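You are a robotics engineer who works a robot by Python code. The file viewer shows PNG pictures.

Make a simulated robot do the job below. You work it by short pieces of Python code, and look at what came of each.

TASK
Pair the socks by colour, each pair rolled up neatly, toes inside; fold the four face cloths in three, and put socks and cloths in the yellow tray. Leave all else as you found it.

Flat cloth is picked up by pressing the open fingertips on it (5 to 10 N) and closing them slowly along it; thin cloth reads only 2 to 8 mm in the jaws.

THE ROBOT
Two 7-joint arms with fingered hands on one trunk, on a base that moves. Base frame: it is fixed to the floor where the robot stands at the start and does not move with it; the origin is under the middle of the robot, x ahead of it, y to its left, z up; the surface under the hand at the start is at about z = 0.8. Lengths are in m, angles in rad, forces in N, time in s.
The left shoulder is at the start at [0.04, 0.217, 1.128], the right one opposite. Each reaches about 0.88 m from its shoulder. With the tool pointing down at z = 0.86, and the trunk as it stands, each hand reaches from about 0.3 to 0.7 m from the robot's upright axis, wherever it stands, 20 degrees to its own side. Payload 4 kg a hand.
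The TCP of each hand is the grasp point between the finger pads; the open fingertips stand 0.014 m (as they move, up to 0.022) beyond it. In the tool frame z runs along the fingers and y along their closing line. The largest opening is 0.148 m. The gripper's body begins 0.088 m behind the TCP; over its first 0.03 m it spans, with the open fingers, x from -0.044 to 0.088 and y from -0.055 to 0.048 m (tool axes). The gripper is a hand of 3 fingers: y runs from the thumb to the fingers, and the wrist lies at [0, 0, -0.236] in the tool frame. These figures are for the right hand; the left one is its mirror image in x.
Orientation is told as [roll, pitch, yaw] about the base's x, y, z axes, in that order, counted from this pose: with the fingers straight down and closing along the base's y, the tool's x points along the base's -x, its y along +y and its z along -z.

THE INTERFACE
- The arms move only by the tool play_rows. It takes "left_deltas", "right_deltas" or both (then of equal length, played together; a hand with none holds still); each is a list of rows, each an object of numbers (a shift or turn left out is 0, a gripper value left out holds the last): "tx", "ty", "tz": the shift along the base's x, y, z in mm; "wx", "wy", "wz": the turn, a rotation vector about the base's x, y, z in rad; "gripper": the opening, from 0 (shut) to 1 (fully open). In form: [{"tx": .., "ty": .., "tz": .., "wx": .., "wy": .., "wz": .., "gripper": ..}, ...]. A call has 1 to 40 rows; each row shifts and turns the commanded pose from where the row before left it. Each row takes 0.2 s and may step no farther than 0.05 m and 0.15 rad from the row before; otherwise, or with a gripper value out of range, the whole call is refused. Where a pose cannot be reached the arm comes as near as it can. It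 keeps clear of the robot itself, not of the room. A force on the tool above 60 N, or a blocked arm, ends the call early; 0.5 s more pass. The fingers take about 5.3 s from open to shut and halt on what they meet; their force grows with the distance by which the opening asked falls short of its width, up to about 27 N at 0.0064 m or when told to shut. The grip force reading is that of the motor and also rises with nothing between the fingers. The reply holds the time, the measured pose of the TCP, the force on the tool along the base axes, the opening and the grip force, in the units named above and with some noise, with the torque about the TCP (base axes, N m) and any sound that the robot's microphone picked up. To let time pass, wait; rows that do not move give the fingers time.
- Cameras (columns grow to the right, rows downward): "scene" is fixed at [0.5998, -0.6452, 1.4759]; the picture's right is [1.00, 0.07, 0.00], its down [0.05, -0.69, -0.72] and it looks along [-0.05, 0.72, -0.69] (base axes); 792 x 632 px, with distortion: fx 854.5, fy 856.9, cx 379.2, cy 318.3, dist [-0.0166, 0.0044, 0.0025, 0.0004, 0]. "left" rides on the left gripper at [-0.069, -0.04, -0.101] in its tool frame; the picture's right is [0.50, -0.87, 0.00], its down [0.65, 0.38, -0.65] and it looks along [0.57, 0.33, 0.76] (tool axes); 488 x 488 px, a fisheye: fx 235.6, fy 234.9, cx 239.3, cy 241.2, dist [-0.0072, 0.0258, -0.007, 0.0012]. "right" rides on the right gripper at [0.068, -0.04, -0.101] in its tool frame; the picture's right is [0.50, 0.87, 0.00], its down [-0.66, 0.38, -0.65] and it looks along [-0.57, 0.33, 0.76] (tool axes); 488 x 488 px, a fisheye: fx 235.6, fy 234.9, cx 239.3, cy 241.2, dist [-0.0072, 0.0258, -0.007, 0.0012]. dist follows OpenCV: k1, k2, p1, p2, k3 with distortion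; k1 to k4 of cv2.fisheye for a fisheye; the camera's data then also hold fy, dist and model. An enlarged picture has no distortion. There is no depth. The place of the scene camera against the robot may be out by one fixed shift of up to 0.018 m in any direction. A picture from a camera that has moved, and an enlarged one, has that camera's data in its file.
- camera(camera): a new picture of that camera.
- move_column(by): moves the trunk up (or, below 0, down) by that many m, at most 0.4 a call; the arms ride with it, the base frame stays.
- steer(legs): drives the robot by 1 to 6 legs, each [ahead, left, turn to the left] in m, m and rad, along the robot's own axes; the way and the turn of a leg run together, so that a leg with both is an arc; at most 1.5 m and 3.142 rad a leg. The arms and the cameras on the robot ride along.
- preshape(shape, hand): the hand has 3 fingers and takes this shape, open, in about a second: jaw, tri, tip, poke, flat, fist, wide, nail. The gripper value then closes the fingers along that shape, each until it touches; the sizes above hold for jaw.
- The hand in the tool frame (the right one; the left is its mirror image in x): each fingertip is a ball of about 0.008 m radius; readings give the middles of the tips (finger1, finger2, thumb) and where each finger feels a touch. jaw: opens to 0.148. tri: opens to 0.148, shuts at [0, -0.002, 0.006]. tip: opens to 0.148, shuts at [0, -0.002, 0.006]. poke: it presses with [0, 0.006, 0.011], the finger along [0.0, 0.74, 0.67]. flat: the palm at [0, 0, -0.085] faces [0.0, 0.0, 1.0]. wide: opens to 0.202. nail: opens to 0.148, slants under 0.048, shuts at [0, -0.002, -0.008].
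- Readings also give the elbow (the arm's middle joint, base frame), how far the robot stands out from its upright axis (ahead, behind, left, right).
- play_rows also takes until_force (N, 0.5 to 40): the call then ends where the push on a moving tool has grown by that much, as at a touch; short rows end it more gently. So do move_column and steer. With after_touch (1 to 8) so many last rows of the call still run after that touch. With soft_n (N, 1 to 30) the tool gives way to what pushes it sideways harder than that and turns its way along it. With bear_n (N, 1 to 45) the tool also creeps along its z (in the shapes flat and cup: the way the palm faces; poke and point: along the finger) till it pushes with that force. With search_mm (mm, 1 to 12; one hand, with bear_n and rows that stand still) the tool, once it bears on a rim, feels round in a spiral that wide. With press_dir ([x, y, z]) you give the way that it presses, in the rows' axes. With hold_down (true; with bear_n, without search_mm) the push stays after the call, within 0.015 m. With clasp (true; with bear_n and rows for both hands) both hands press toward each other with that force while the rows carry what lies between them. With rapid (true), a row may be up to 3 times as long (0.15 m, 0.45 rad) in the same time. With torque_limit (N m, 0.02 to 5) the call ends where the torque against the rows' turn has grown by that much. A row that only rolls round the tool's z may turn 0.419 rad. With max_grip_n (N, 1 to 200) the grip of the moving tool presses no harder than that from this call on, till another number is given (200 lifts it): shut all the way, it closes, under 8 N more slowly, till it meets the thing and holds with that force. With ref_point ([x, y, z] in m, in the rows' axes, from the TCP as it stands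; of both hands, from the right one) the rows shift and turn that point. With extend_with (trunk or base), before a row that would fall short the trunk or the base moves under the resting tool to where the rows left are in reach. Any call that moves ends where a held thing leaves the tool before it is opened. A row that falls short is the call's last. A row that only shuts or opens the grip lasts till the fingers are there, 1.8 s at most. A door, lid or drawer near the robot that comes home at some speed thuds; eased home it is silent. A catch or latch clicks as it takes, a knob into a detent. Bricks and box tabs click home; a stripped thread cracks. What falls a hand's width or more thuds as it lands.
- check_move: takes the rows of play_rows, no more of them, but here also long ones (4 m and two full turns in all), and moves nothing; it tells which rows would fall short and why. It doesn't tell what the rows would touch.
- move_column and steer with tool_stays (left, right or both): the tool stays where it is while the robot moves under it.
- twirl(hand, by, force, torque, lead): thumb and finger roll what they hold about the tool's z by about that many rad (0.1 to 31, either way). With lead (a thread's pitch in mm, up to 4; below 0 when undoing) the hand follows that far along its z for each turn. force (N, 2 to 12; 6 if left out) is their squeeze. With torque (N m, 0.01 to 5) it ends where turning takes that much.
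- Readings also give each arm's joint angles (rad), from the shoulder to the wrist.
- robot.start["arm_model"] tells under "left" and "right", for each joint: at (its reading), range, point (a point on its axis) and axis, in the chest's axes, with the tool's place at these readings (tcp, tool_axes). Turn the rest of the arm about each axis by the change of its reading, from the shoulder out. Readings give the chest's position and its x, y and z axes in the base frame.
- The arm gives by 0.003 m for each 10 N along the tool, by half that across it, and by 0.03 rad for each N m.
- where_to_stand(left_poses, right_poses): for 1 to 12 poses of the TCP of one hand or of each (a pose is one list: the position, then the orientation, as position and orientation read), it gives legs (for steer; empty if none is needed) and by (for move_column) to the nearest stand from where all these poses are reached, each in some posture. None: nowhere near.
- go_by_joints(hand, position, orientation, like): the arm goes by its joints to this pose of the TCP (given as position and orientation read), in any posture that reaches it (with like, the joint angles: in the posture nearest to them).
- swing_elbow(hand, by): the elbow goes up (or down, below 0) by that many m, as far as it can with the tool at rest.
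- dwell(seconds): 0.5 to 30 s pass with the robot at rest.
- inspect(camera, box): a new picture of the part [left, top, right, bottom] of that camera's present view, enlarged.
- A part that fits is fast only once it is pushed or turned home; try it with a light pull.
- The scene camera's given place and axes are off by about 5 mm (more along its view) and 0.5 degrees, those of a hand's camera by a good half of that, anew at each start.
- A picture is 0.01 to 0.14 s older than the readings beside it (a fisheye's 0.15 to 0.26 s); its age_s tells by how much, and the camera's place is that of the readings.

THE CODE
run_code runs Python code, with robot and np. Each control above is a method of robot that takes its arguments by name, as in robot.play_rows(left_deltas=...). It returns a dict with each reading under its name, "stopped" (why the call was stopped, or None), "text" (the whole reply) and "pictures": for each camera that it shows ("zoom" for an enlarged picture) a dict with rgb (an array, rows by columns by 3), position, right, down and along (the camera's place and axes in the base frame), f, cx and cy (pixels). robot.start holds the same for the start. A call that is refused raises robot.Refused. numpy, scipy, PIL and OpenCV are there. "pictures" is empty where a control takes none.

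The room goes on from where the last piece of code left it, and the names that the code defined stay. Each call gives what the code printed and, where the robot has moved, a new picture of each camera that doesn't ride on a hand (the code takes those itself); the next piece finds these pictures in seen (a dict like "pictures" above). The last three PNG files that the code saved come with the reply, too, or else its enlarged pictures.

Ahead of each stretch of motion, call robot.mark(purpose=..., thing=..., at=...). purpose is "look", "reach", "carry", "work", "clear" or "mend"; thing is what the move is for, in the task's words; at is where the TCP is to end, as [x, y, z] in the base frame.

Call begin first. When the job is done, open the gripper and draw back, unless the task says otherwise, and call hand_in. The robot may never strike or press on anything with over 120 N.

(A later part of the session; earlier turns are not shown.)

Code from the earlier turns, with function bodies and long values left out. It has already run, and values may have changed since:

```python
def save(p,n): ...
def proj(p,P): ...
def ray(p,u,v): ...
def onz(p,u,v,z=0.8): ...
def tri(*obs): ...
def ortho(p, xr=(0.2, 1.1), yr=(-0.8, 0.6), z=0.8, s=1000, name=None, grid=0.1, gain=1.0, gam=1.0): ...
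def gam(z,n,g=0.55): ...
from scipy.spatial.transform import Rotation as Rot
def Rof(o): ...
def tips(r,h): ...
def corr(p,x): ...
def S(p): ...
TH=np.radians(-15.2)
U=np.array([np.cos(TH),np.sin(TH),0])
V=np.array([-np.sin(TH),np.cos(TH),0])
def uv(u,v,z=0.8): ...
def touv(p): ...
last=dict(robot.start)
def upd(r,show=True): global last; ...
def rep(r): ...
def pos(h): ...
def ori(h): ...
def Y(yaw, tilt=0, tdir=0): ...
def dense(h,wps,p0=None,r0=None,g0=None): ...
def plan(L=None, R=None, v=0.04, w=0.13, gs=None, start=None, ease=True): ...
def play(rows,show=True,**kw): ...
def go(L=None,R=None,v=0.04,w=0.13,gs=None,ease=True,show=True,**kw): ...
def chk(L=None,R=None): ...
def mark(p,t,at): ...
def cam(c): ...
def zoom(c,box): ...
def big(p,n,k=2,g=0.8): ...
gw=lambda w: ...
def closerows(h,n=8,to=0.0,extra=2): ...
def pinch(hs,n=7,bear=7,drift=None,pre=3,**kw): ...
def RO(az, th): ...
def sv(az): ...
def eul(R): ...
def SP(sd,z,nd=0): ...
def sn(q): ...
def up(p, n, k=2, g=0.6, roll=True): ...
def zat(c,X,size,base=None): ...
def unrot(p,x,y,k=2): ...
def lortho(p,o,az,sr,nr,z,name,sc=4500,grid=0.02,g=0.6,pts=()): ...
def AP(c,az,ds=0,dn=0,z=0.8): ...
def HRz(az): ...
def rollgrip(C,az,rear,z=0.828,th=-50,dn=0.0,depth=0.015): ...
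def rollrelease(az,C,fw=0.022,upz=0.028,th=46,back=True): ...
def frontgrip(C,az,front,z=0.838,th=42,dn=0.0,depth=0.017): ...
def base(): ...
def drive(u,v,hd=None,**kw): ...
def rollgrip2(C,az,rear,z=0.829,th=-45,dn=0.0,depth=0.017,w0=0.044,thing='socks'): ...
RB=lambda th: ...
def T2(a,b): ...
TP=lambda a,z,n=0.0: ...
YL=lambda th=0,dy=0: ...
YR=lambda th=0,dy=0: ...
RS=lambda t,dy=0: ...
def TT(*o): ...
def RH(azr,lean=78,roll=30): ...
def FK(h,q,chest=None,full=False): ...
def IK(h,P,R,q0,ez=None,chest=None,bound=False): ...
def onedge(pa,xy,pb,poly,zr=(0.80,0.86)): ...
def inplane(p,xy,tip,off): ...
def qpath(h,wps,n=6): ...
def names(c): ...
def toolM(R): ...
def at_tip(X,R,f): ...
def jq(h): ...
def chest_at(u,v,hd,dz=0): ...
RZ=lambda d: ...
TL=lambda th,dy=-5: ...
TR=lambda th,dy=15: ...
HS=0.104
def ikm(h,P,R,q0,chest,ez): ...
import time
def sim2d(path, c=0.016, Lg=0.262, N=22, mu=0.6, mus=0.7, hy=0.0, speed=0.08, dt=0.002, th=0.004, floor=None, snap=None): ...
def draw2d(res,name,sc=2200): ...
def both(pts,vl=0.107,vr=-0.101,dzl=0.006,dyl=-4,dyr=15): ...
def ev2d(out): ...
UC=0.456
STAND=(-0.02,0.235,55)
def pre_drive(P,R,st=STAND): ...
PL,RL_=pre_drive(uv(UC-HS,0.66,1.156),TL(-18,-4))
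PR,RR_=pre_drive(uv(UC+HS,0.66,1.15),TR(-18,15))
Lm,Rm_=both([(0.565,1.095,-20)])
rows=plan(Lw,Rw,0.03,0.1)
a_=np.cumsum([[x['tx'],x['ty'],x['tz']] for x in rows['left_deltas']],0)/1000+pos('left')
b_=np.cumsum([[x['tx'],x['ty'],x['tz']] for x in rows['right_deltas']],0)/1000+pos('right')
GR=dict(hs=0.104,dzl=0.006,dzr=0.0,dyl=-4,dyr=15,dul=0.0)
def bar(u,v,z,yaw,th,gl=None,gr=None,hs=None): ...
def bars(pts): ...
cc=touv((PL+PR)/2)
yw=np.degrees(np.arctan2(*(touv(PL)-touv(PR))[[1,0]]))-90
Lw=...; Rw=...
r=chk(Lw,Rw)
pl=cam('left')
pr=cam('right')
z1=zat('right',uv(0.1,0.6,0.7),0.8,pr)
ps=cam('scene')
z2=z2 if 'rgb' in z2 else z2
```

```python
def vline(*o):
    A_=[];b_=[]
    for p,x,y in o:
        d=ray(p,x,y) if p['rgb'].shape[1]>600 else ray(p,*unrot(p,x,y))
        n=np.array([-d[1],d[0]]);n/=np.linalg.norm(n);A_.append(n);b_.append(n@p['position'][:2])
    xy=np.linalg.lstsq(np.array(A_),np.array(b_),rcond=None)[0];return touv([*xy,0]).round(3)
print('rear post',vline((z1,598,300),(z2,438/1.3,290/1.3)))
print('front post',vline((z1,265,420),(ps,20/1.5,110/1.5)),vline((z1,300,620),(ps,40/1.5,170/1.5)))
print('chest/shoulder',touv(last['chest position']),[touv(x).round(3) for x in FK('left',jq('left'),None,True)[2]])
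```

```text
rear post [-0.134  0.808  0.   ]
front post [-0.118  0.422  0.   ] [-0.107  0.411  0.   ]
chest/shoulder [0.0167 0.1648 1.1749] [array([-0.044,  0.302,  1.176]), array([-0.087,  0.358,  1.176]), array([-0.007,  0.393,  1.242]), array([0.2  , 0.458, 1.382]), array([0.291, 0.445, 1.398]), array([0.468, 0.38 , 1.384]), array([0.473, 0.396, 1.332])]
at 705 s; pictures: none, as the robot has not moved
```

```python
POST=np.array([-0.105,0.41])
def dpost(pts):
    P_=np.array([touv(x)[:2] for x in pts[1:4]]);m=9
    for a,b in zip(P_[:-1],P_[1:]):
        for t in np.linspace(0,1,15):
            x=a+t*(b-a);m=min(m,np.hypot(max(x[0]-POST[0],0),max(POST[1]-x[1],0)))
    return m
print('now',dpost(FK('left',jq('left'),None,True)[2]))
def TLx(th,side=0,dy=-4): return Rot.from_rotvec(V*np.radians(side))*TL(th,dy)
def TRx(th,side=0,dy=15): return Rot.from_rotvec(V*np.radians(side))*TR(th,dy)
kp=[(0.667,1.085),(0.55,0.975),(0.668,0.90),(0.585,0.832)]
t_=time.time()
for (bu,bv,hd,dz) in [(0.01,0.15,37,0.05),(0.01,0.14,45,0.05),(0.01,0.13,52,0.05),(0.01,0.14,45,0.0)]:
    ch=chest_at(bu,bv,hd,dz);print(bu,bv,hd,dz)
    for h,uu,Rf,th,sd in(('left',UC-HS,TLx,-15,0),('left',UC-HS,TLx,-30,0),('right',UC+HS,TRx,-25,-8),('right',UC+HS,TRx,-35,-8)):
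        q=jq(h);o=[]
        for vv,zz in kp:
            q,e,pts,mg=ikm(h,uv(uu,vv,zz),Rf(th,sd),q,ch,ch[0][2]+0.08)
            o.append(f'j{mg.argmin()+1}:{mg.min():.2f} q4 {q[3]:.2f} e{e*1000:.0f}'+(f' d{dpost(pts):.3f}' if h=='left' else ''))
        print('  ',h[0],th,' | '.join(o))
```

```text
now 0.05508821358067622
0.01 0.15 37 0.05
   l -15 j5:0.42 q4 1.43 e0 d0.041 | j5:0.69 q4 1.75 e0 d0.047 | j3:0.40 q4 1.51 e0 d0.044 | j3:0.38 q4 1.63 e0 d0.050
   l -30 j5:0.39 q4 1.59 e0 d0.043 | j5:0.43 q4 1.82 e0 d0.052 | j3:0.39 q4 1.63 e0 d0.048 | j3:0.37 q4 1.69 e0 d0.054
   r -25 j2:0.14 q4 0.22 e15 | j3:0.51 q4 1.15 e0 | j2:0.13 q4 0.22 e14 | j3:0.38 q4 0.80 e0
   r -35 j2:0.22 q4 0.32 e2 | j3:0.47 q4 1.31 e0 | j2:0.21 q4 0.33 e2 | j3:0.37 q4 0.99 e0
0.01 0.14 45 0.05
   l -15 j5:0.43 q4 1.23 e0 d0.033 | j2:0.61 q4 1.59 e0 d0.040 | j3:0.39 q4 1.31 e0 d0.039 | j3:0.38 q4 1.46 e0 d0.046
   l -30 j5:0.39 q4 1.41 e0 d0.034 | j5:0.46 q4 1.68 e0 d0.048 | j3:0.39 q4 1.45 e0 d0.042 | j3:0.37 q4 1.53 e0 d0.052
   r -25 j4:0.22 q4 0.25 e6 | j3:0.53 q4 1.30 e0 | j4:0.25 q4 0.29 e3 | j3:0.37 q4 1.00 e0
   r -35 j2:0.49 q4 0.68 e0 | j3:0.46 q4 1.44 e0 | j3:0.39 q4 0.70 e0 | j3:0.37 q4 1.16 e0
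0.01 0.13 52 0.05
   l -15 j5:0.46 q4 1.01 e0 d0.036 | j2:0.46 q4 1.44 e0 d0.040 | j3:0.39 q4 1.10 e0 d0.041 | j3:0.38 q4 1.30 e0 d0.048
   l -30 j5:0.39 q4 1.24 e0 d0.036 | j2:0.39 q4 1.54 e0 d0.048 | j3:0.39 q4 1.27 e0 d0.045 | j2:0.33 q4 1.39 e0 d0.055
   r -25 j4:0.42 q4 0.46 e0 | j3:0.52 q4 1.41 e0 | j3:0.39 q4 0.59 e0 | j3:0.37 q4 1.14 e0
   r -35 j2:0.69 q4 0.88 e0 | j3:0.45 q4 1.54 e0 | j3:0.38 q4 0.89 e0 | j3:0.37 q4 1.27 e0
0.01 0.14 45 0.0
   l -15 j5:0.39 q4 1.13 e0 d0.035 | j5:0.58 q4 1.57 e0 d0.039 | j3:0.53 q4 1.32 e0 d0.035 | j3:0.39 q4 1.51 e0 d0.045
   l -30 j5:0.38 q4 1.34 e0 d0.035 | j5:0.39 q4 1.66 e0 d0.046 | j3:0.50 q4 1.47 e0 d0.039 | j3:0.39 q4 1.59 e0 d0.051
   r -25 j4:0.19 q4 0.23 e10 | j3:0.74 q4 1.28 e0 | j4:0.29 q4 0.32 e2 | j3:0.38 q4 1.07 e0
   r -35 j2:0.43 q4 0.53 e0 | j3:0.67 q4 1.44 e0 | j3:0.39 q4 0.76 e0 | j3:0.38 q4 1.23 e0
at 705 s; pictures: none, as the robot has not moved
```

```python
for (bu,bv,hd,dz) in [(0.01,0.085,48,0.05),(0.01,0.08,55,0.05),(0.01,0.07,62,0.05),(0.01,0.08,55,0.0)]:
    ch=chest_at(bu,bv,hd,dz);print(bu,bv,hd,dz)
    for h,uu,Rf,ths,sd in(('left',UC-HS,TLx,(-25,-20,-20,-20),-8),('left',UC-HS,TLx,(-35,-25,-35,-25),-8),('right',UC+HS,TRx,(-35,-20,-35,-20),-8),('right',UC+HS,TRx,(-45,-25,-45,-25),-8)):
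        q=jq(h);o=[]
        for (vv,zz),th in zip(kp,ths):
            q,e,pts,mg=ikm(h,uv(uu,vv,zz),Rf(th,sd),q,ch,ch[0][2]+0.08)
            o.append(f'j{mg.argmin()+1}:{mg.min():.2f} q4 {q[3]:.2f} e{e*1000:.0f}'+(f' d{dpost(pts):.3f}' if h=='left' else ''))
        print('  ',h[0],ths[0],' | '.join(o))
for xy in [(620,5),(500,45),(185,190)]:
    d=ray(z1,*unrot(z1,*xy));c_=z1['position'];t=(-0.12-touv(c_)[0])/(d@U);print(xy,touv(c_+t*d).round(3))
```

```text
0.01 0.085 48 0.05
   l -25 j5:0.41 q4 1.28 e0 d0.047 | j5:0.64 q4 1.61 e0 d0.056 | j3:0.39 q4 1.27 e0 d0.056 | j3:0.37 q4 1.46 e0 d0.066
   l -35 j5:0.39 q4 1.40 e0 d0.050 | j5:0.54 q4 1.65 e0 d0.060 | j3:0.39 q4 1.41 e0 d0.062 | j3:0.37 q4 1.49 e0 d0.069
   r -35 j4:0.20 q4 0.24 e7 | j3:0.41 q4 0.96 e0 | j4:0.20 q4 0.23 e8 | j2:0.39 q4 0.45 e0
   r -45 j2:0.47 q4 0.59 e0 | j3:0.40 q4 1.08 e0 | j3:0.39 q4 0.47 e0 | j3:0.38 q4 0.68 e0
0.01 0.08 55 0.05
   l -25 j5:0.46 q4 1.08 e0 d0.053 | j2:0.50 q4 1.47 e0 d0.058 | j3:0.39 q4 1.07 e0 d0.062 | j3:0.37 q4 1.30 e0 d0.070
   l -35 j5:0.40 q4 1.23 e0 d0.053 | j2:0.47 q4 1.51 e0 d0.061 | j3:0.38 q4 1.24 e0 d0.067 | j3:0.37 q4 1.34 e0 d0.073
   r -35 j4:0.45 q4 0.48 e0 | j3:0.45 q4 1.13 e0 | j3:0.39 q4 0.51 e0 | j3:0.38 q4 0.78 e0
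   r -45 j3:0.67 q4 0.86 e0 | j3:0.45 q4 1.24 e0 | j3:0.38 q4 0.79 e0 | j3:0.38 q4 0.91 e0
0.01 0.07 62 0.05
   l -25 j2:0.32 q4 0.82 e0 d0.073 | j2:0.35 q4 1.31 e0 d0.066 | j2:0.29 q4 0.79 e0 d0.077 | j2:0.28 q4 1.10 e0 d0.078
   l -35 j2:0.34 q4 1.01 e0 d0.068 | j2:0.34 q4 1.35 e0 d0.068 | j2:0.29 q4 1.02 e0 d0.076 | j2:0.27 q4 1.15 e0 d0.080
   r -35 j4:0.71 q4 0.75 e0 | j3:0.46 q4 1.25 e0 | j3:0.39 q4 0.76 e0 | j3:0.38 q4 0.95 e0
   r -45 j3:0.69 q4 1.01 e0 | j3:0.45 q4 1.34 e0 | j3:0.38 q4 0.96 e0 | j3:0.38 q4 1.05 e0
0.01 0.08 55 0.0
   l -25 j5:0.40 q4 0.99 e0 d0.058 | j2:0.52 q4 1.45 e0 d0.054 | j3:0.42 q4 1.09 e0 d0.060 | j3:0.39 q4 1.35 e0 d0.067
   l -35 j5:0.39 q4 1.15 e0 d0.057 | j5:0.48 q4 1.49 e0 d0.058 | j3:0.40 q4 1.27 e0 d0.065 | j3:0.39 q4 1.39 e0 d0.071
   r -35 j4:0.27 q4 0.30 e2 | j3:0.70 q4 1.11 e0 | j3:0.39 q4 0.59 e0 | j3:0.38 q4 0.86 e0
   r -45 j2:0.69 q4 0.78 e0 | j3:0.67 q4 1.22 e0 | j3:0.39 q4 0.86 e0 | j3:0.38 q4 0.99 e0
(620, 5) [-0.12   0.795  1.092]
(500, 45) [-0.12   0.683  1.068]
(185, 190) [-0.12   0.397  0.981]
at 705 s; pictures: none, as the robot has not moved
```

```python
for (bu,bv,hd,dz) in [(0.01,0.05,60,0.05),(0.01,0.04,65,0.05),(0.01,0.03,60,0.05),(0.01,0.05,68,0.05)]:
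    ch=chest_at(bu,bv,hd,dz);print(bu,bv,hd,dz)
    for h,uu,Rf,ths,sd in(('left',UC-HS,TLx,(-35,-25,-35,-25),-8),('left',UC-HS,TLx,(-35,-25,-35,-25),-18),('right',UC+HS,TRx,(-42,-25,-42,-25),-8),('right',UC+HS,TRx,(-42,-25,-42,-25),-16)):
        q=jq(h);o=[]
        for (vv,zz),th in zip(kp,ths):
            q,e,pts,mg=ikm(h,uv(uu,vv,zz),Rf(th,sd),q,ch,ch[0][2]+0.02+0.45*(zz-0.83))
            o.append(f'j{mg.argmin()+1}:{mg.min():.2f} q4 {q[3]:.2f} e{e*1000:.0f}'+(f' d{dpost(pts):.3f}' if h=='left' else ''))
        print('  ',h[0],sd,' | '.join(o))
```

```text
0.01 0.05 60 0.05
   l -8 j2:0.36 q4 0.98 e0 d0.085 | j2:0.38 q4 1.34 e0 d0.080 | j2:0.34 q4 0.99 e0 d0.086 | j2:0.34 q4 1.13 e0 d0.087
   l -18 j2:0.45 q4 1.18 e0 d0.064 | j2:0.47 q4 1.51 e0 d0.061 | j3:0.39 q4 1.17 e0 d0.071 | j3:0.39 q4 1.31 e0 d0.073
   r -8 j3:0.39 q4 0.70 e0 | j3:0.40 q4 1.20 e0 | j3:0.39 q4 0.65 e0 | j3:0.39 q4 0.85 e0
   r -16 j3:0.39 q4 0.84 e0 | j3:0.40 q4 1.29 e0 | j3:0.39 q4 0.78 e0 | j3:0.39 q4 0.97 e0
0.01 0.04 65 0.05
   l -8 j2:0.22 q4 0.75 e0 d0.103 | j2:0.29 q4 1.20 e0 d0.088 | j2:0.22 q4 0.77 e0 d0.101 | j2:0.24 q4 0.96 e0 d0.097
   l -18 j2:0.34 q4 1.00 e0 d0.075 | j2:0.37 q4 1.39 e0 d0.067 | j2:0.32 q4 0.99 e0 d0.078 | j2:0.33 q4 1.16 e0 d0.076
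   r -8 j3:0.39 q4 0.81 e0 | j3:0.40 q4 1.26 e0 | j3:0.39 q4 0.77 e0 | j3:0.39 q4 0.94 e0
   r -16 j3:0.39 q4 0.93 e0 | j3:0.40 q4 1.35 e0 | j3:0.39 q4 0.88 e0 | j3:0.39 q4 1.05 e0
0.01 0.03 60 0.05
   l -8 j2:0.35 q4 0.88 e0 d0.100 | j2:0.38 q4 1.28 e0 d0.091 | j2:0.33 q4 0.89 e0 d0.101 | j2:0.34 q4 1.06 e0 d0.100
   l -18 j2:0.44 q4 1.09 e0 d0.079 | j2:0.48 q4 1.46 e0 d0.069 | j3:0.39 q4 1.09 e0 d0.082 | j3:0.39 q4 1.24 e0 d0.082
   r -8 j4:0.38 q4 0.41 e0 | j3:0.40 q4 1.08 e0 | j4:0.29 q4 0.33 e1 | j3:0.39 q4 0.66 e0
   r -16 j3:0.39 q4 0.63 e0 | j3:0.40 q4 1.19 e0 | j3:0.39 q4 0.55 e0 | j3:0.39 q4 0.81 e0
0.01 0.05 68 0.05
   l -8 j2:0.15 q4 0.70 e0 d0.104 | j2:0.22 q4 1.17 e0 d0.086 | j2:0.15 q4 0.71 e0 d0.101 | j2:0.18 q4 0.92 e0 d0.096
   l -18 j2:0.28 q4 0.96 e0 d0.073 | j2:0.32 q4 1.36 e0 d0.062 | j2:0.26 q4 0.96 e0 d0.074 | j2:0.28 q4 1.13 e0 d0.071
   r -8 j3:0.39 q4 0.99 e0 | j3:0.40 q4 1.37 e0 | j3:0.39 q4 0.95 e0 | j3:0.39 q4 1.09 e0
   r -16 j3:0.39 q4 1.09 e0 | j3:0.40 q4 1.46 e0 | j3:0.39 q4 1.04 e0 | j3:0.39 q4 1.18 e0
at 705 s; pictures: none, as the robot has not moved
```

```python
STAND=(0.01,0.035,62)
b=base();b0=touv([*b[:2],0]);h0=np.degrees(b[2]-TH)
for t in np.linspace(0,1,6):
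    ch=chest_at(b0[0]+t*(STAND[0]-b0[0])-0.028*t*(1-t),b0[1]+t*(STAND[1]-b0[1]),h0+t*(STAND[2]-h0),0.05)
    p_,a_,pts=FK('left',jq('left'),ch,True);print(round(t,1),round(dpost(pts),3),touv(p_).round(3))
mark('carry','pink face cloth',uv(UC,0.52,1.15))
drive(*STAND)
print(touv(pos('left')),touv(pos('right')),touv(last['left_elbow']),touv(last['right_elbow']),jq('left'),jq('right'))
ps=cam('scene');pr=cam('right');z2=zoom('scene',[0,0,300,240]);big(z2,'a.png',1.3,0.55)
z1b=zat('right',uv(-0.11,0.41,1.0),0.6,pr);up(z1b,'b.png')
```

```text
0.0 0.052 [0.488 0.452 1.164]
0.2 0.072 [0.457 0.466 1.164]
0.4 0.088 [0.425 0.478 1.164]
0.6 0.105 [0.392 0.488 1.164]
0.8 0.118 [0.358 0.494 1.164]
1.0 0.129 [0.324 0.497 1.164]
t=707.3 stop=None
 l p=[0.4495, 0.3913, 1.1564] o=[-0.28, 0.13, -2.86] F=[0.9, -0.5, -0.3] w=0.0140 gf=12.0
 r p=[0.6542, 0.3592, 1.1509] o=[-0.3, -0.08, 2.73] F=[0.9, -1.0, -0.9] w=0.0146 gf=27.1 | stops so far: 1
base [0.0079 0.0303 0.    ] 61.38039828754435 [0.74, 0.28, 0.28, 0.42]
[0.3312 0.4955 1.1564] [0.5371 0.5182 1.1509] [0.0585 0.3796 1.381 ] [0.489  0.1795 1.293 ] [ 2.229 -0.187 -2.04   1.009 -1.611  1.836  1.51 ] [ 1.925  0.461 -1.606  0.864 -1.958  1.892 -0.522]
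at 711 s; pictures: scene, a.png, b.png
```

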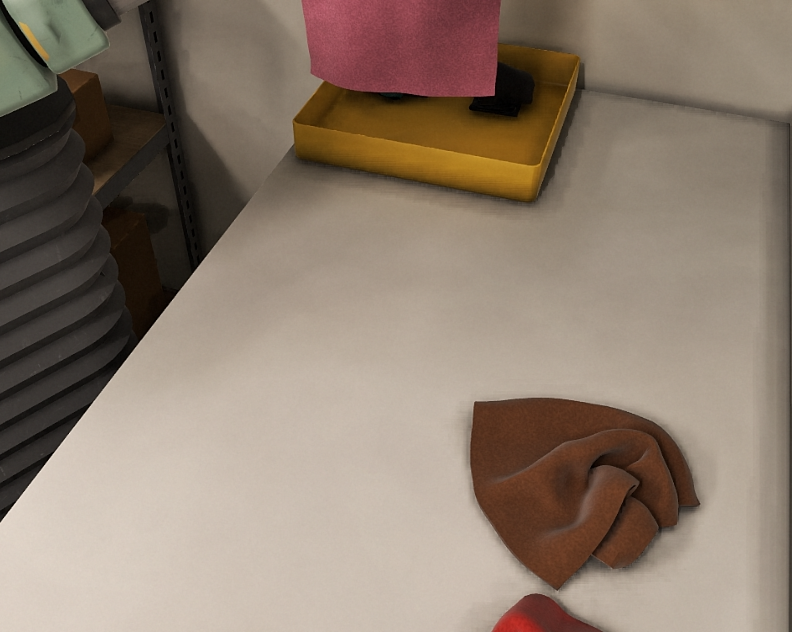

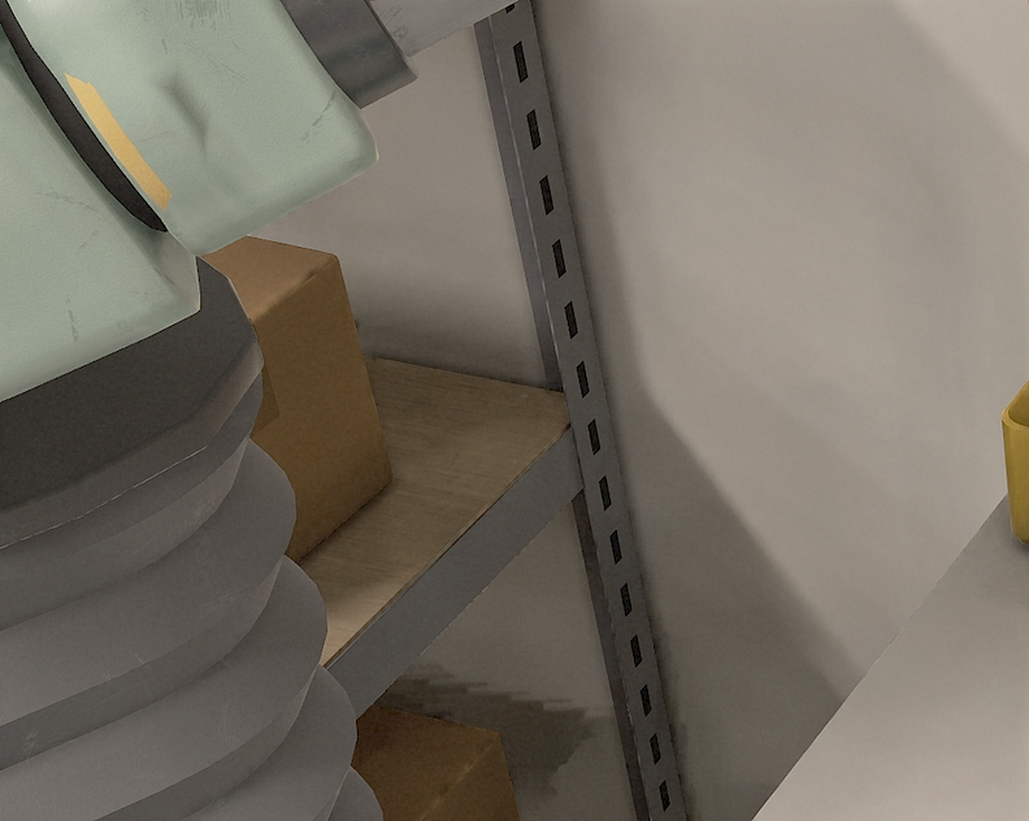

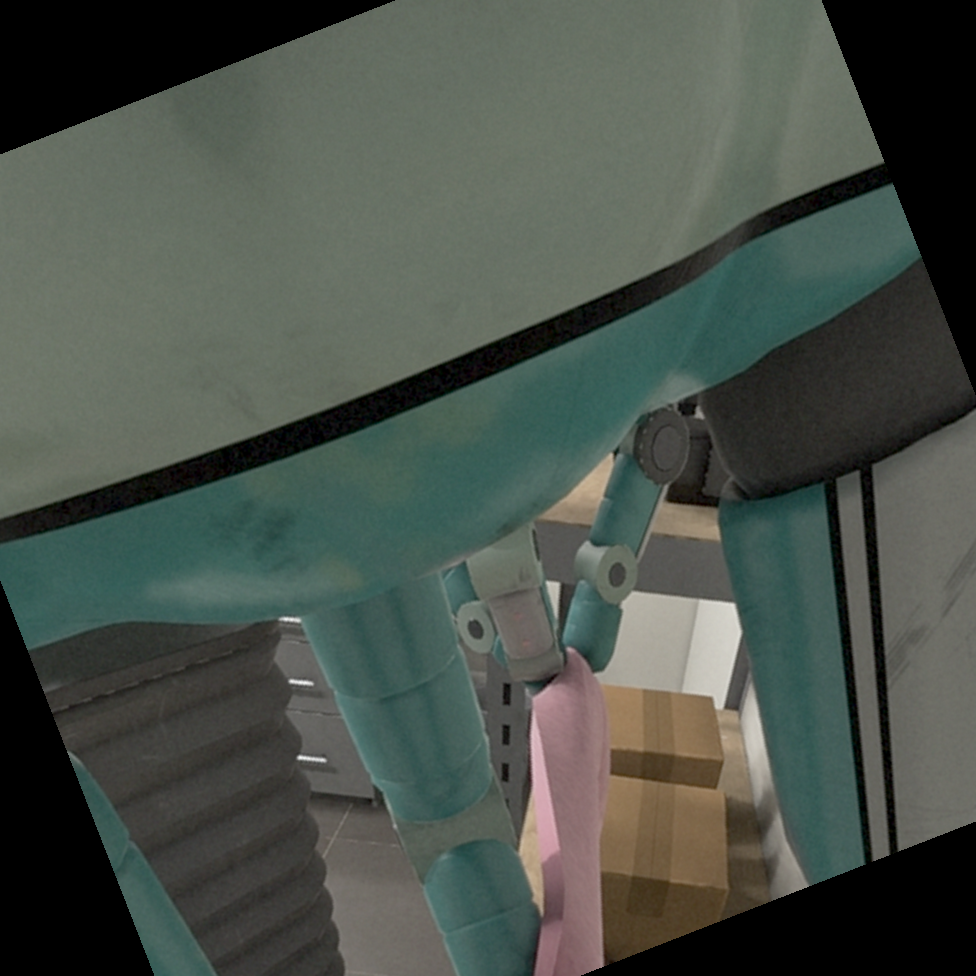

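```python
pl=cam('left');pr=cam('right')
zs=zat('scene',uv(0.44,0.5,0.92),0.3,ps);big(zs,'a.png',1.3,0.7)
zl=zat('left',uv(0.36,0.52,0.9),0.3,pl);up(zl,'b.png');zr=zat('right',uv(0.52,0.53,0.9),0.3,pr);up(zr,'c.png')
print(vline((z1,265,420),(z1b,506,735),(ps,20/1.5,110/1.5)))
```

```text
[-0.121  0.424  0.   ]
at 712 s; pictures: a.png, b.png, c.png
```

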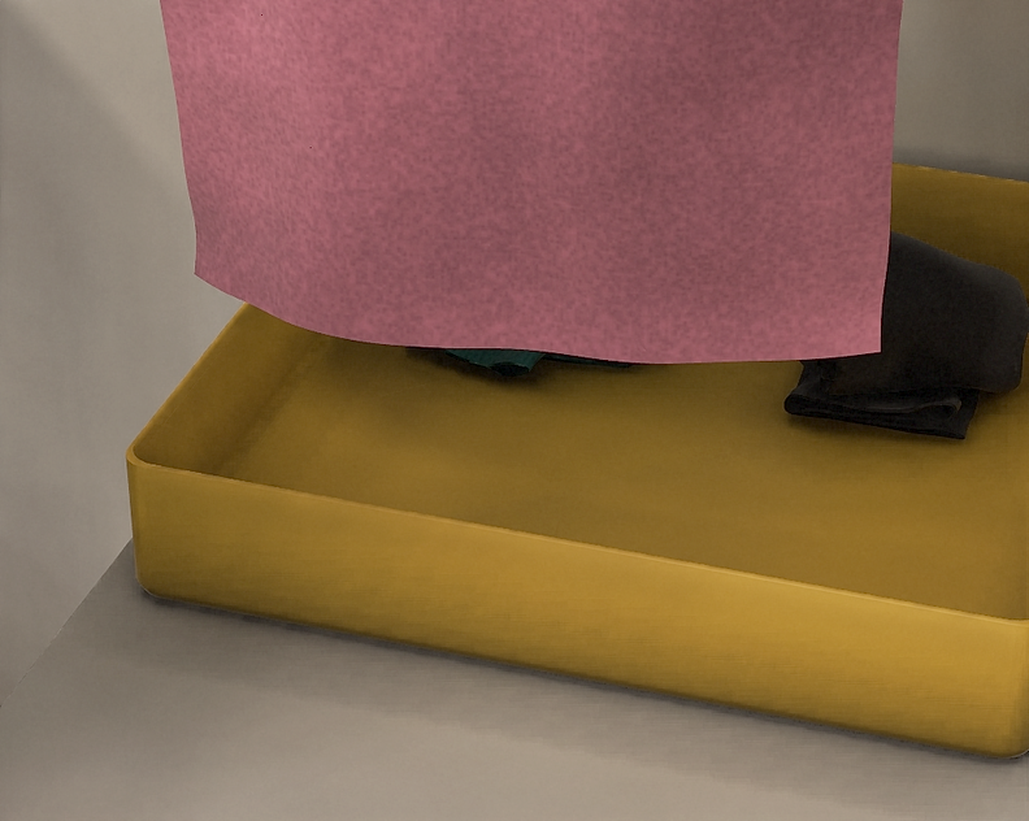

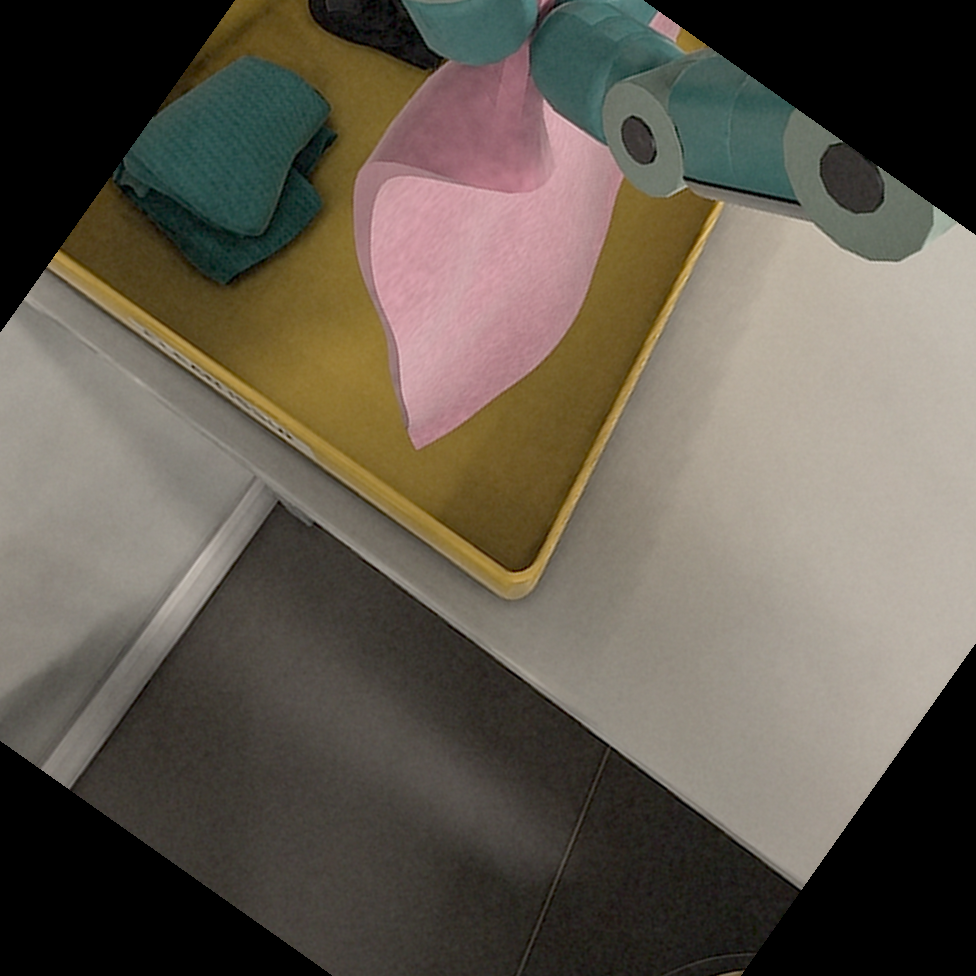

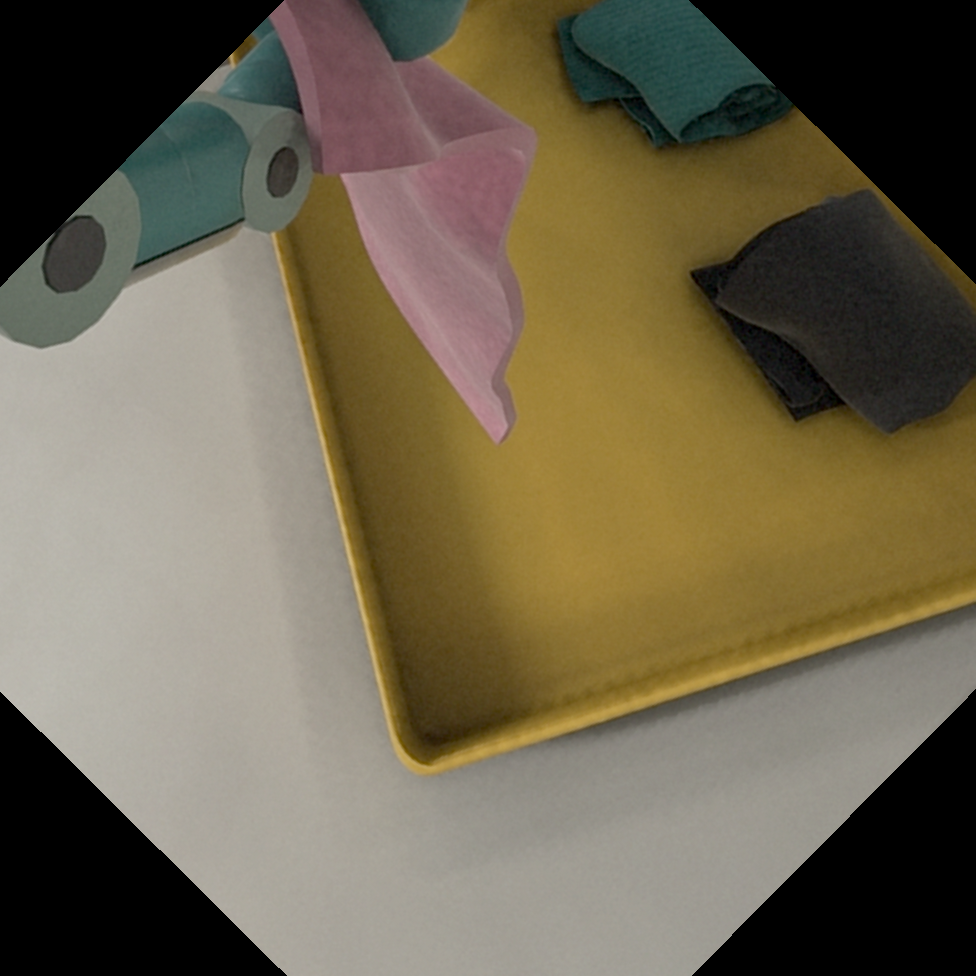

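```python
BL=TT((zl,417,449),(zs,195/1.3,273/1.3));BR=TT((zr,499,443),(zs,881/1.3,351/1.3))
for x_,y_ in[(300,328),(400,346),(520,349),(650,363),(780,360)]:
    print(touv(np.r_[onz(zs,x_/1.3,y_/1.3,0.888)[:2],0.888]).round(3))
print('tray corners',touv(np.r_[onz(zl,*unrot(zl,517,590),0.858)[:2],0]).round(3),touv(np.r_[onz(zr,*unrot(zr,415,768),0.858)[:2],0]).round(3))
print('cuffs',[touv(np.r_[onz(zr,*unrot(zr,*xy),0.812)[:2],0]).round(3) for xy in[(691,271),(796,419),(585,100),(660,147)]])
```

```text
[0.3064 0.5252 0.9093] [0.0002 0.0002] d 0.25
[0.5645 0.5379 0.9141] [0.0006 0.0006] d 0.339
[0.344 0.535 0.888]
[0.384 0.534 0.888]
[0.427 0.545 0.888]
[0.476 0.55  0.888]
[0.521 0.567 0.888]
tray corners [0.294 0.473 0.   ] [0.645 0.474 0.   ]
cuffs [array([0.503, 0.67 , 0.   ]), array([0.577, 0.677, 0.   ]), array([0.393, 0.666, 0.   ]), array([0.435, 0.69 , 0.   ])]
at 712 s; pictures: none, as the robot has not moved
```

```python
GR.update(hs=0.106,dzl=0.003)
def tb(v,z,gl=None,gr=None,thl=None,thr=None,sd=None,uc=None,dvl=0.0,dvr=0.0):
    uc=uc or UC
    thl=-20-max(0,v-0.55)*80 if thl is None else thl
    thr=-22-max(0,v-0.55)*170 if thr is None else thr
    sd=-10 if sd is None else sd
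    return (uv(uc-GR['hs'],v+dvl+GR['dul'],z+GR['dzl']),TLx(thl,0,GR['dyl']),gl),(uv(uc+GR['hs'],v+dvr,z+GR['dzr']),TRx(thr,sd,GR['dyr']),gr)
def tbs(pts):
    o=[tb(*p) if not isinstance(p[-1],dict) else tb(*p[:-1],**p[-1]) for p in pts];return [a for a,b in o],[b for a,b in o]
def margins(Lw,Rw):
    for h,W in(('left',Lw),('right',Rw)):
        if not W: continue
        q=jq(h);o=[];ch=(np.array(last['chest position']),np.array(last['chest axes']).T)
        for P_,R_,_ in W:
            q,e,pts,mg=ikm(h,P_,R_,q,ch,ch[0][2]+0.02+0.45*(P_[2]-0.83))
            o.append(f'j{mg.argmin()+1}:{mg.min():.2f}'+(f' E{e*1000:.0f}' if e>0.0005 else '')+(f' d{dpost(pts):.2f}' if h=='left' else ''))
        print('  ',h[0],' | '.join(o))
A1=[(0.58,1.135),(0.632,1.10),(0.64,1.072),(0.622,1.05),(0.575,1.026),(0.54,0.994),(0.535,0.970)]
A2=[(0.568,0.962),(0.622,0.935),(0.65,0.90),(0.65,0.882),(0.618,0.872),(0.586,0.848),(0.574,0.832)]
Lw,Rw=tbs(A1+A2);margins(Lw,Rw);r=chk(Lw,Rw)
```

```text
l j2:0.20 d0.13 | j2:0.18 d0.13 | j2:0.20 d0.13 | j2:0.24 d0.12 | j2:0.27 d0.11 | j2:0.29 d0.11 | j2:0.29 d0.11 | j2:0.28 d0.11 | j2:0.25 d0.11 | j2:0.21 d0.12 | j2:0.20 d0.12 | j2:0.23 d0.12 | j2:0.24 d0.11 | j2:0.24 d0.12
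   r j3:0.40 | j3:0.39 | j3:0.39 | j3:0.39 | j3:0.40 | j3:0.40 | j3:0.40 | j3:0.40 | j3:0.39 | j3:0.39 | j3:0.39 | j3:0.39 | j3:0.39 | j3:0.39
every row is in reach
left fingertips at the last pose, as now bent (base frame): [[0.483, 0.46, 0.831], [0.494, 0.458, 0.833], [0.485, 0.476, 0.836]]
right fingertips at the last pose, as now bent (base frame): [[0.696, 0.401, 0.831], [0.688, 0.406, 0.83], [0.697, 0.415, 0.835]]
at 712 s; pictures: scene
```

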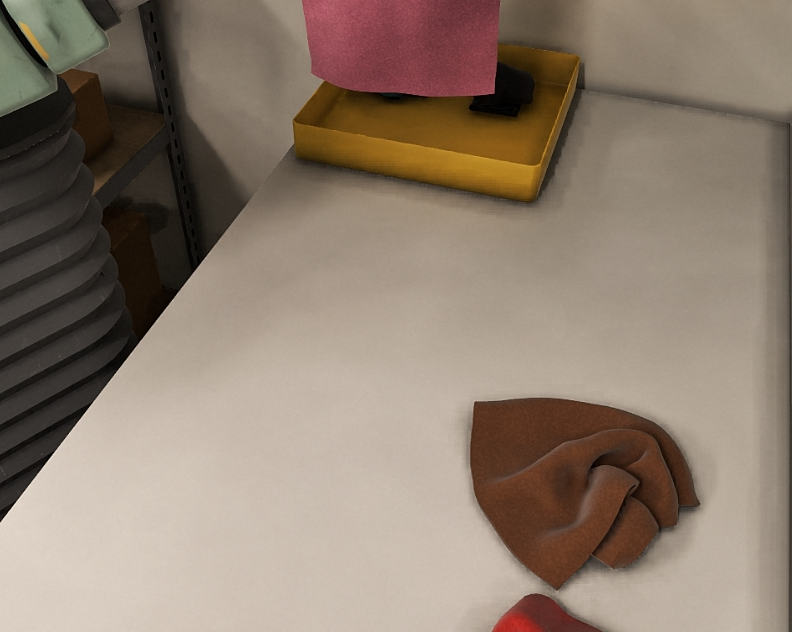

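```python
def look3(zf=0.806,vc=0.6):
    global pl,pr,ps,zl,zr,zs
    pl=cam('left');pr=cam('right');ps=cam('scene')
    zl=zat('left',uv(UC-0.125,vc,zf+0.01),0.2,pl);zr=zat('right',uv(UC+0.125,vc,zf+0.01),0.2,pr);zs=zat('scene',uv(UC,vc,zf+0.04),0.28,ps)
    up(zl,'a.png');up(zr,'b.png');big(zs,'c.png',1.3,0.7)
    print('L',touv(pos('left')).round(3),'R',touv(pos('right')).round(3),'post',round(dpost(FK('left',jq('left'),None,True)[2]),3),jq('left').round(2),jq('right').round(2))
def oz(p,x,y,z): 
    xy=(x/1.3,y/1.3) if p['rgb'].shape[1]>600 else unrot(p,x,y)
    return touv(np.r_[onz(p,*xy,z)[:2],z]).round(3)
Lw,Rw=tbs(A1)
mark('work','pink face cloth',Lw[-1][0])
go(L=Lw,R=Rw,v=[0.024,0.018,0.012,0.011,0.013,0.013,0.012],w=0.08)
look3()
```

```text
t=717.1 stop=None
 l p=[0.4778, 0.4233, 0.9731] o=[-0.32, 0.16, -2.98] F=[1.8, 0.1, 0.4] w=0.0085 gf=12.4
 r p=[0.6817, 0.368, 0.9704] o=[-0.42, 0.08, 2.64] F=[0.6, -0.1, 0.7] w=0.0136 gf=27.5 | left joints allow a turn about the tool's z of: [4.712, -1.396] ; right joints allow a turn about the tool's z of: [3.316, -2.967] ; stops so far: 1
L [0.35  0.534 0.973] R [0.561 0.534 0.97 ] post 0.115 [ 1.88 -0.15 -2.06  1.12 -1.86  1.53  1.74] [ 1.61  0.58 -1.61  1.22 -2.18  1.43 -0.01]
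at 717 s; pictures: scene, a.png, b.png, c.png
```

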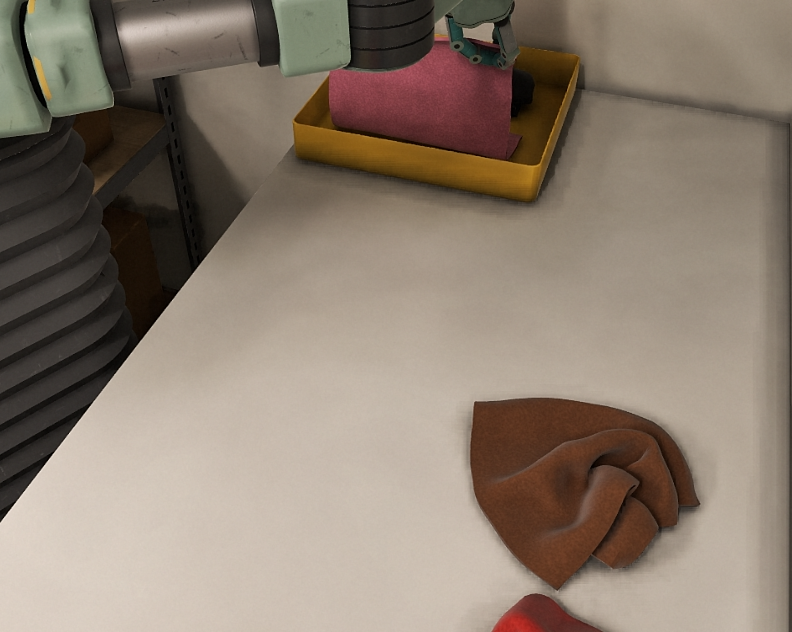

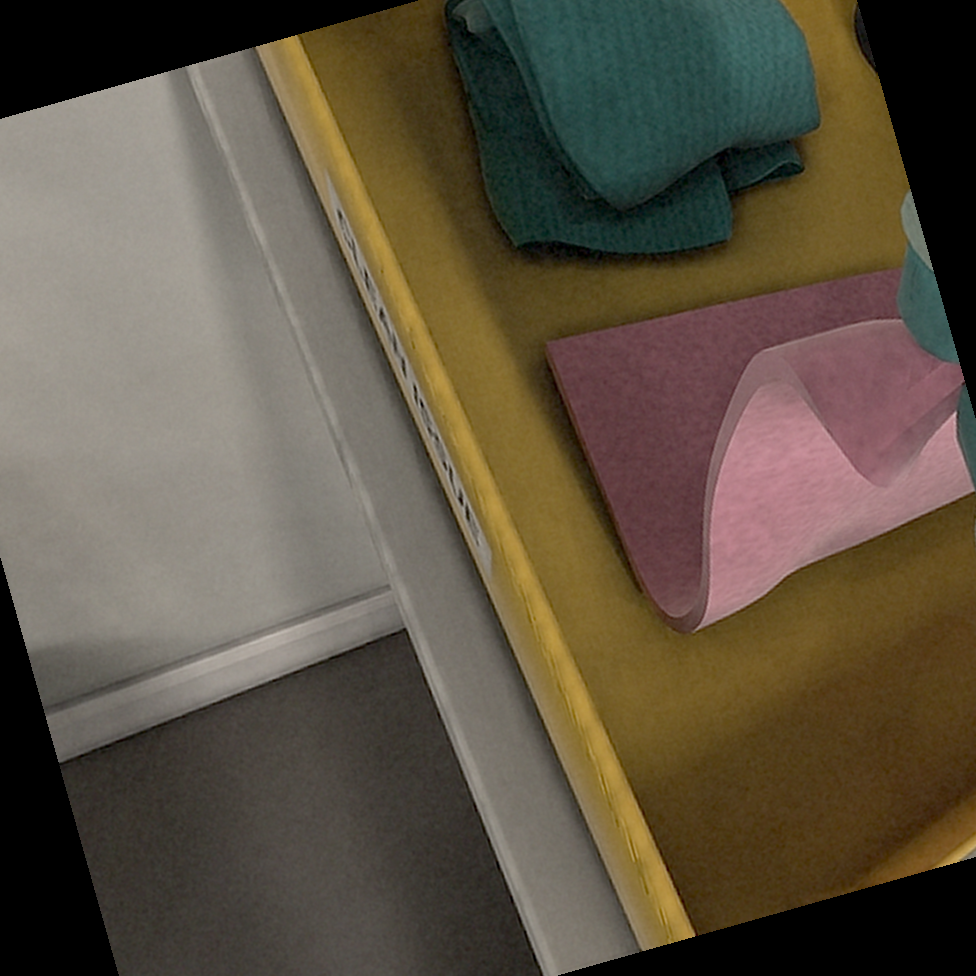

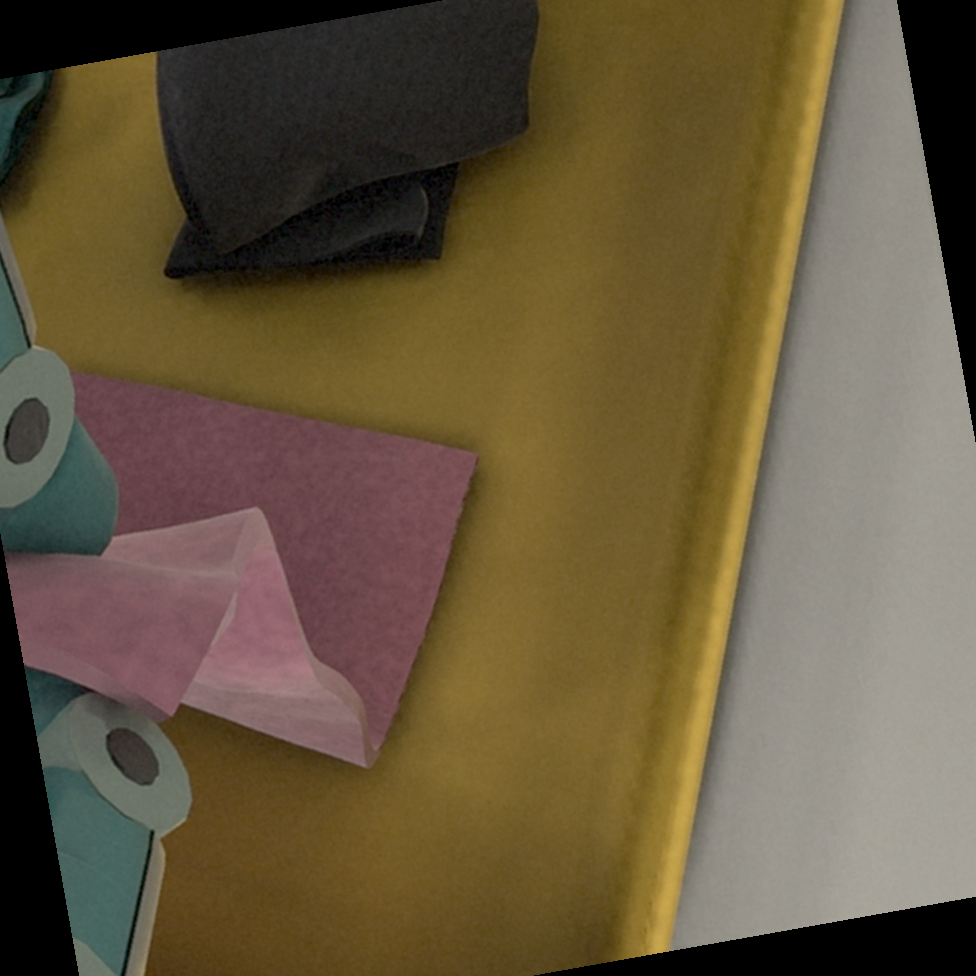

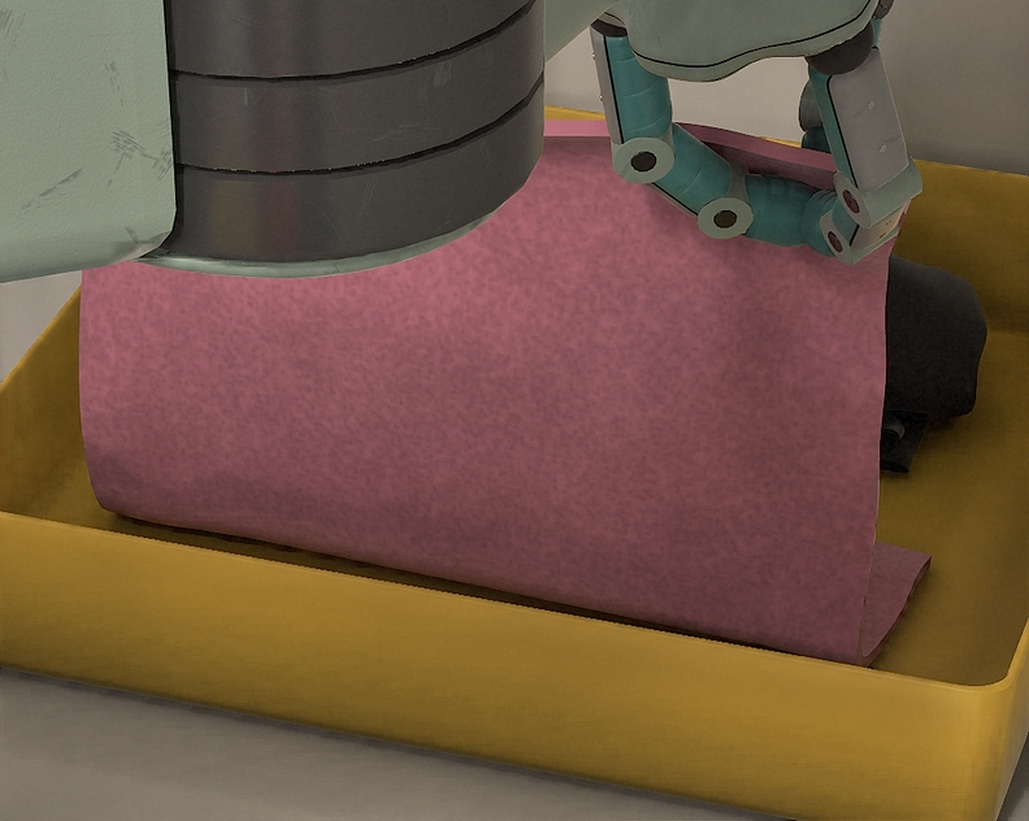

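```python
print('L corner',oz(zl,547,342,0.807),'edge',oz(zl,890,270,0.807),'bend',oz(zl,690,632,0.825),oz(zl,800,570,0.825),oz(zl,960,498,0.825))
print('R corner',oz(zr,477,455,0.807),'edge',oz(zr,80,374,0.807),'bend',oz(zr,370,767,0.825),oz(zr,190,705,0.825))
print('scene R corner',oz(zs,931,556,0.807))
```

```text
L corner [0.331 0.645 0.807] edge [0.447 0.64  0.807] bend [0.328 0.546 0.825] [0.359 0.549 0.825] [0.414 0.548 0.825]
R corner [0.597 0.623 0.807] edge [0.48  0.638 0.807] bend [0.59  0.537 0.825] [0.545 0.542 0.825]
scene R corner [0.595 0.62  0.807]
at 717 s; pictures: none, as the robot has not moved
```

```python
GR.update(dzl=0.004,dzr=-0.008)
x0=0.553-0.008
sk=lambda k:dict(dvl=0.008*k,dvr=-0.008*k)
A2=[(x0+0.014,0.803+0.165,sk(0.3)),(x0+0.068,0.803+0.137,sk(0.8)),(x0+0.097,0.803+0.102,sk(1)),(x0+0.097,0.803+0.086,sk(1))]
Lw,Rw=tbs(A2);r=chk(Lw,Rw);assert 'every row' in r['text']
mark('work','pink face cloth',Lw[-1][0])
go(L=Lw,R=Rw,v=0.013,w=0.08)
look3(0.81)
```

```text
every row is in reach
left fingertips at the last pose, as now bent (base frame): [[0.504, 0.535, 0.888], [0.514, 0.534, 0.889], [0.506, 0.55, 0.893]]
right fingertips at the last pose, as now bent (base frame): [[0.714, 0.461, 0.878], [0.704, 0.465, 0.878], [0.713, 0.473, 0.885]]
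t=720.8 stop=None
 l p=[0.5098, 0.5364, 0.8931] o=[-0.43, 0.2, -3.0] F=[2.4, -1.0, -0.5] w=0.0071 gf=27.0
 r p=[0.7095, 0.4657, 0.8808] o=[-0.67, 0.01, 2.67] F=[1.3, -0.7, -0.6] w=0.0134 gf=27.2 | left joints allow a turn about the tool's z of: [4.363, -1.571] ; right joints allow a turn about the tool's z of: [3.491, -2.967] ; stops so far: 1
L [0.351 0.651 0.893] R [0.563 0.635 0.881] post 0.127 [ 1.61 -0.23 -2.16  0.59 -1.92  1.37  1.47] [ 1.35  0.37 -1.43  0.8  -2.13  0.93 -0.07]
at 721 s; pictures: scene, a.png, b.png, c.png
```

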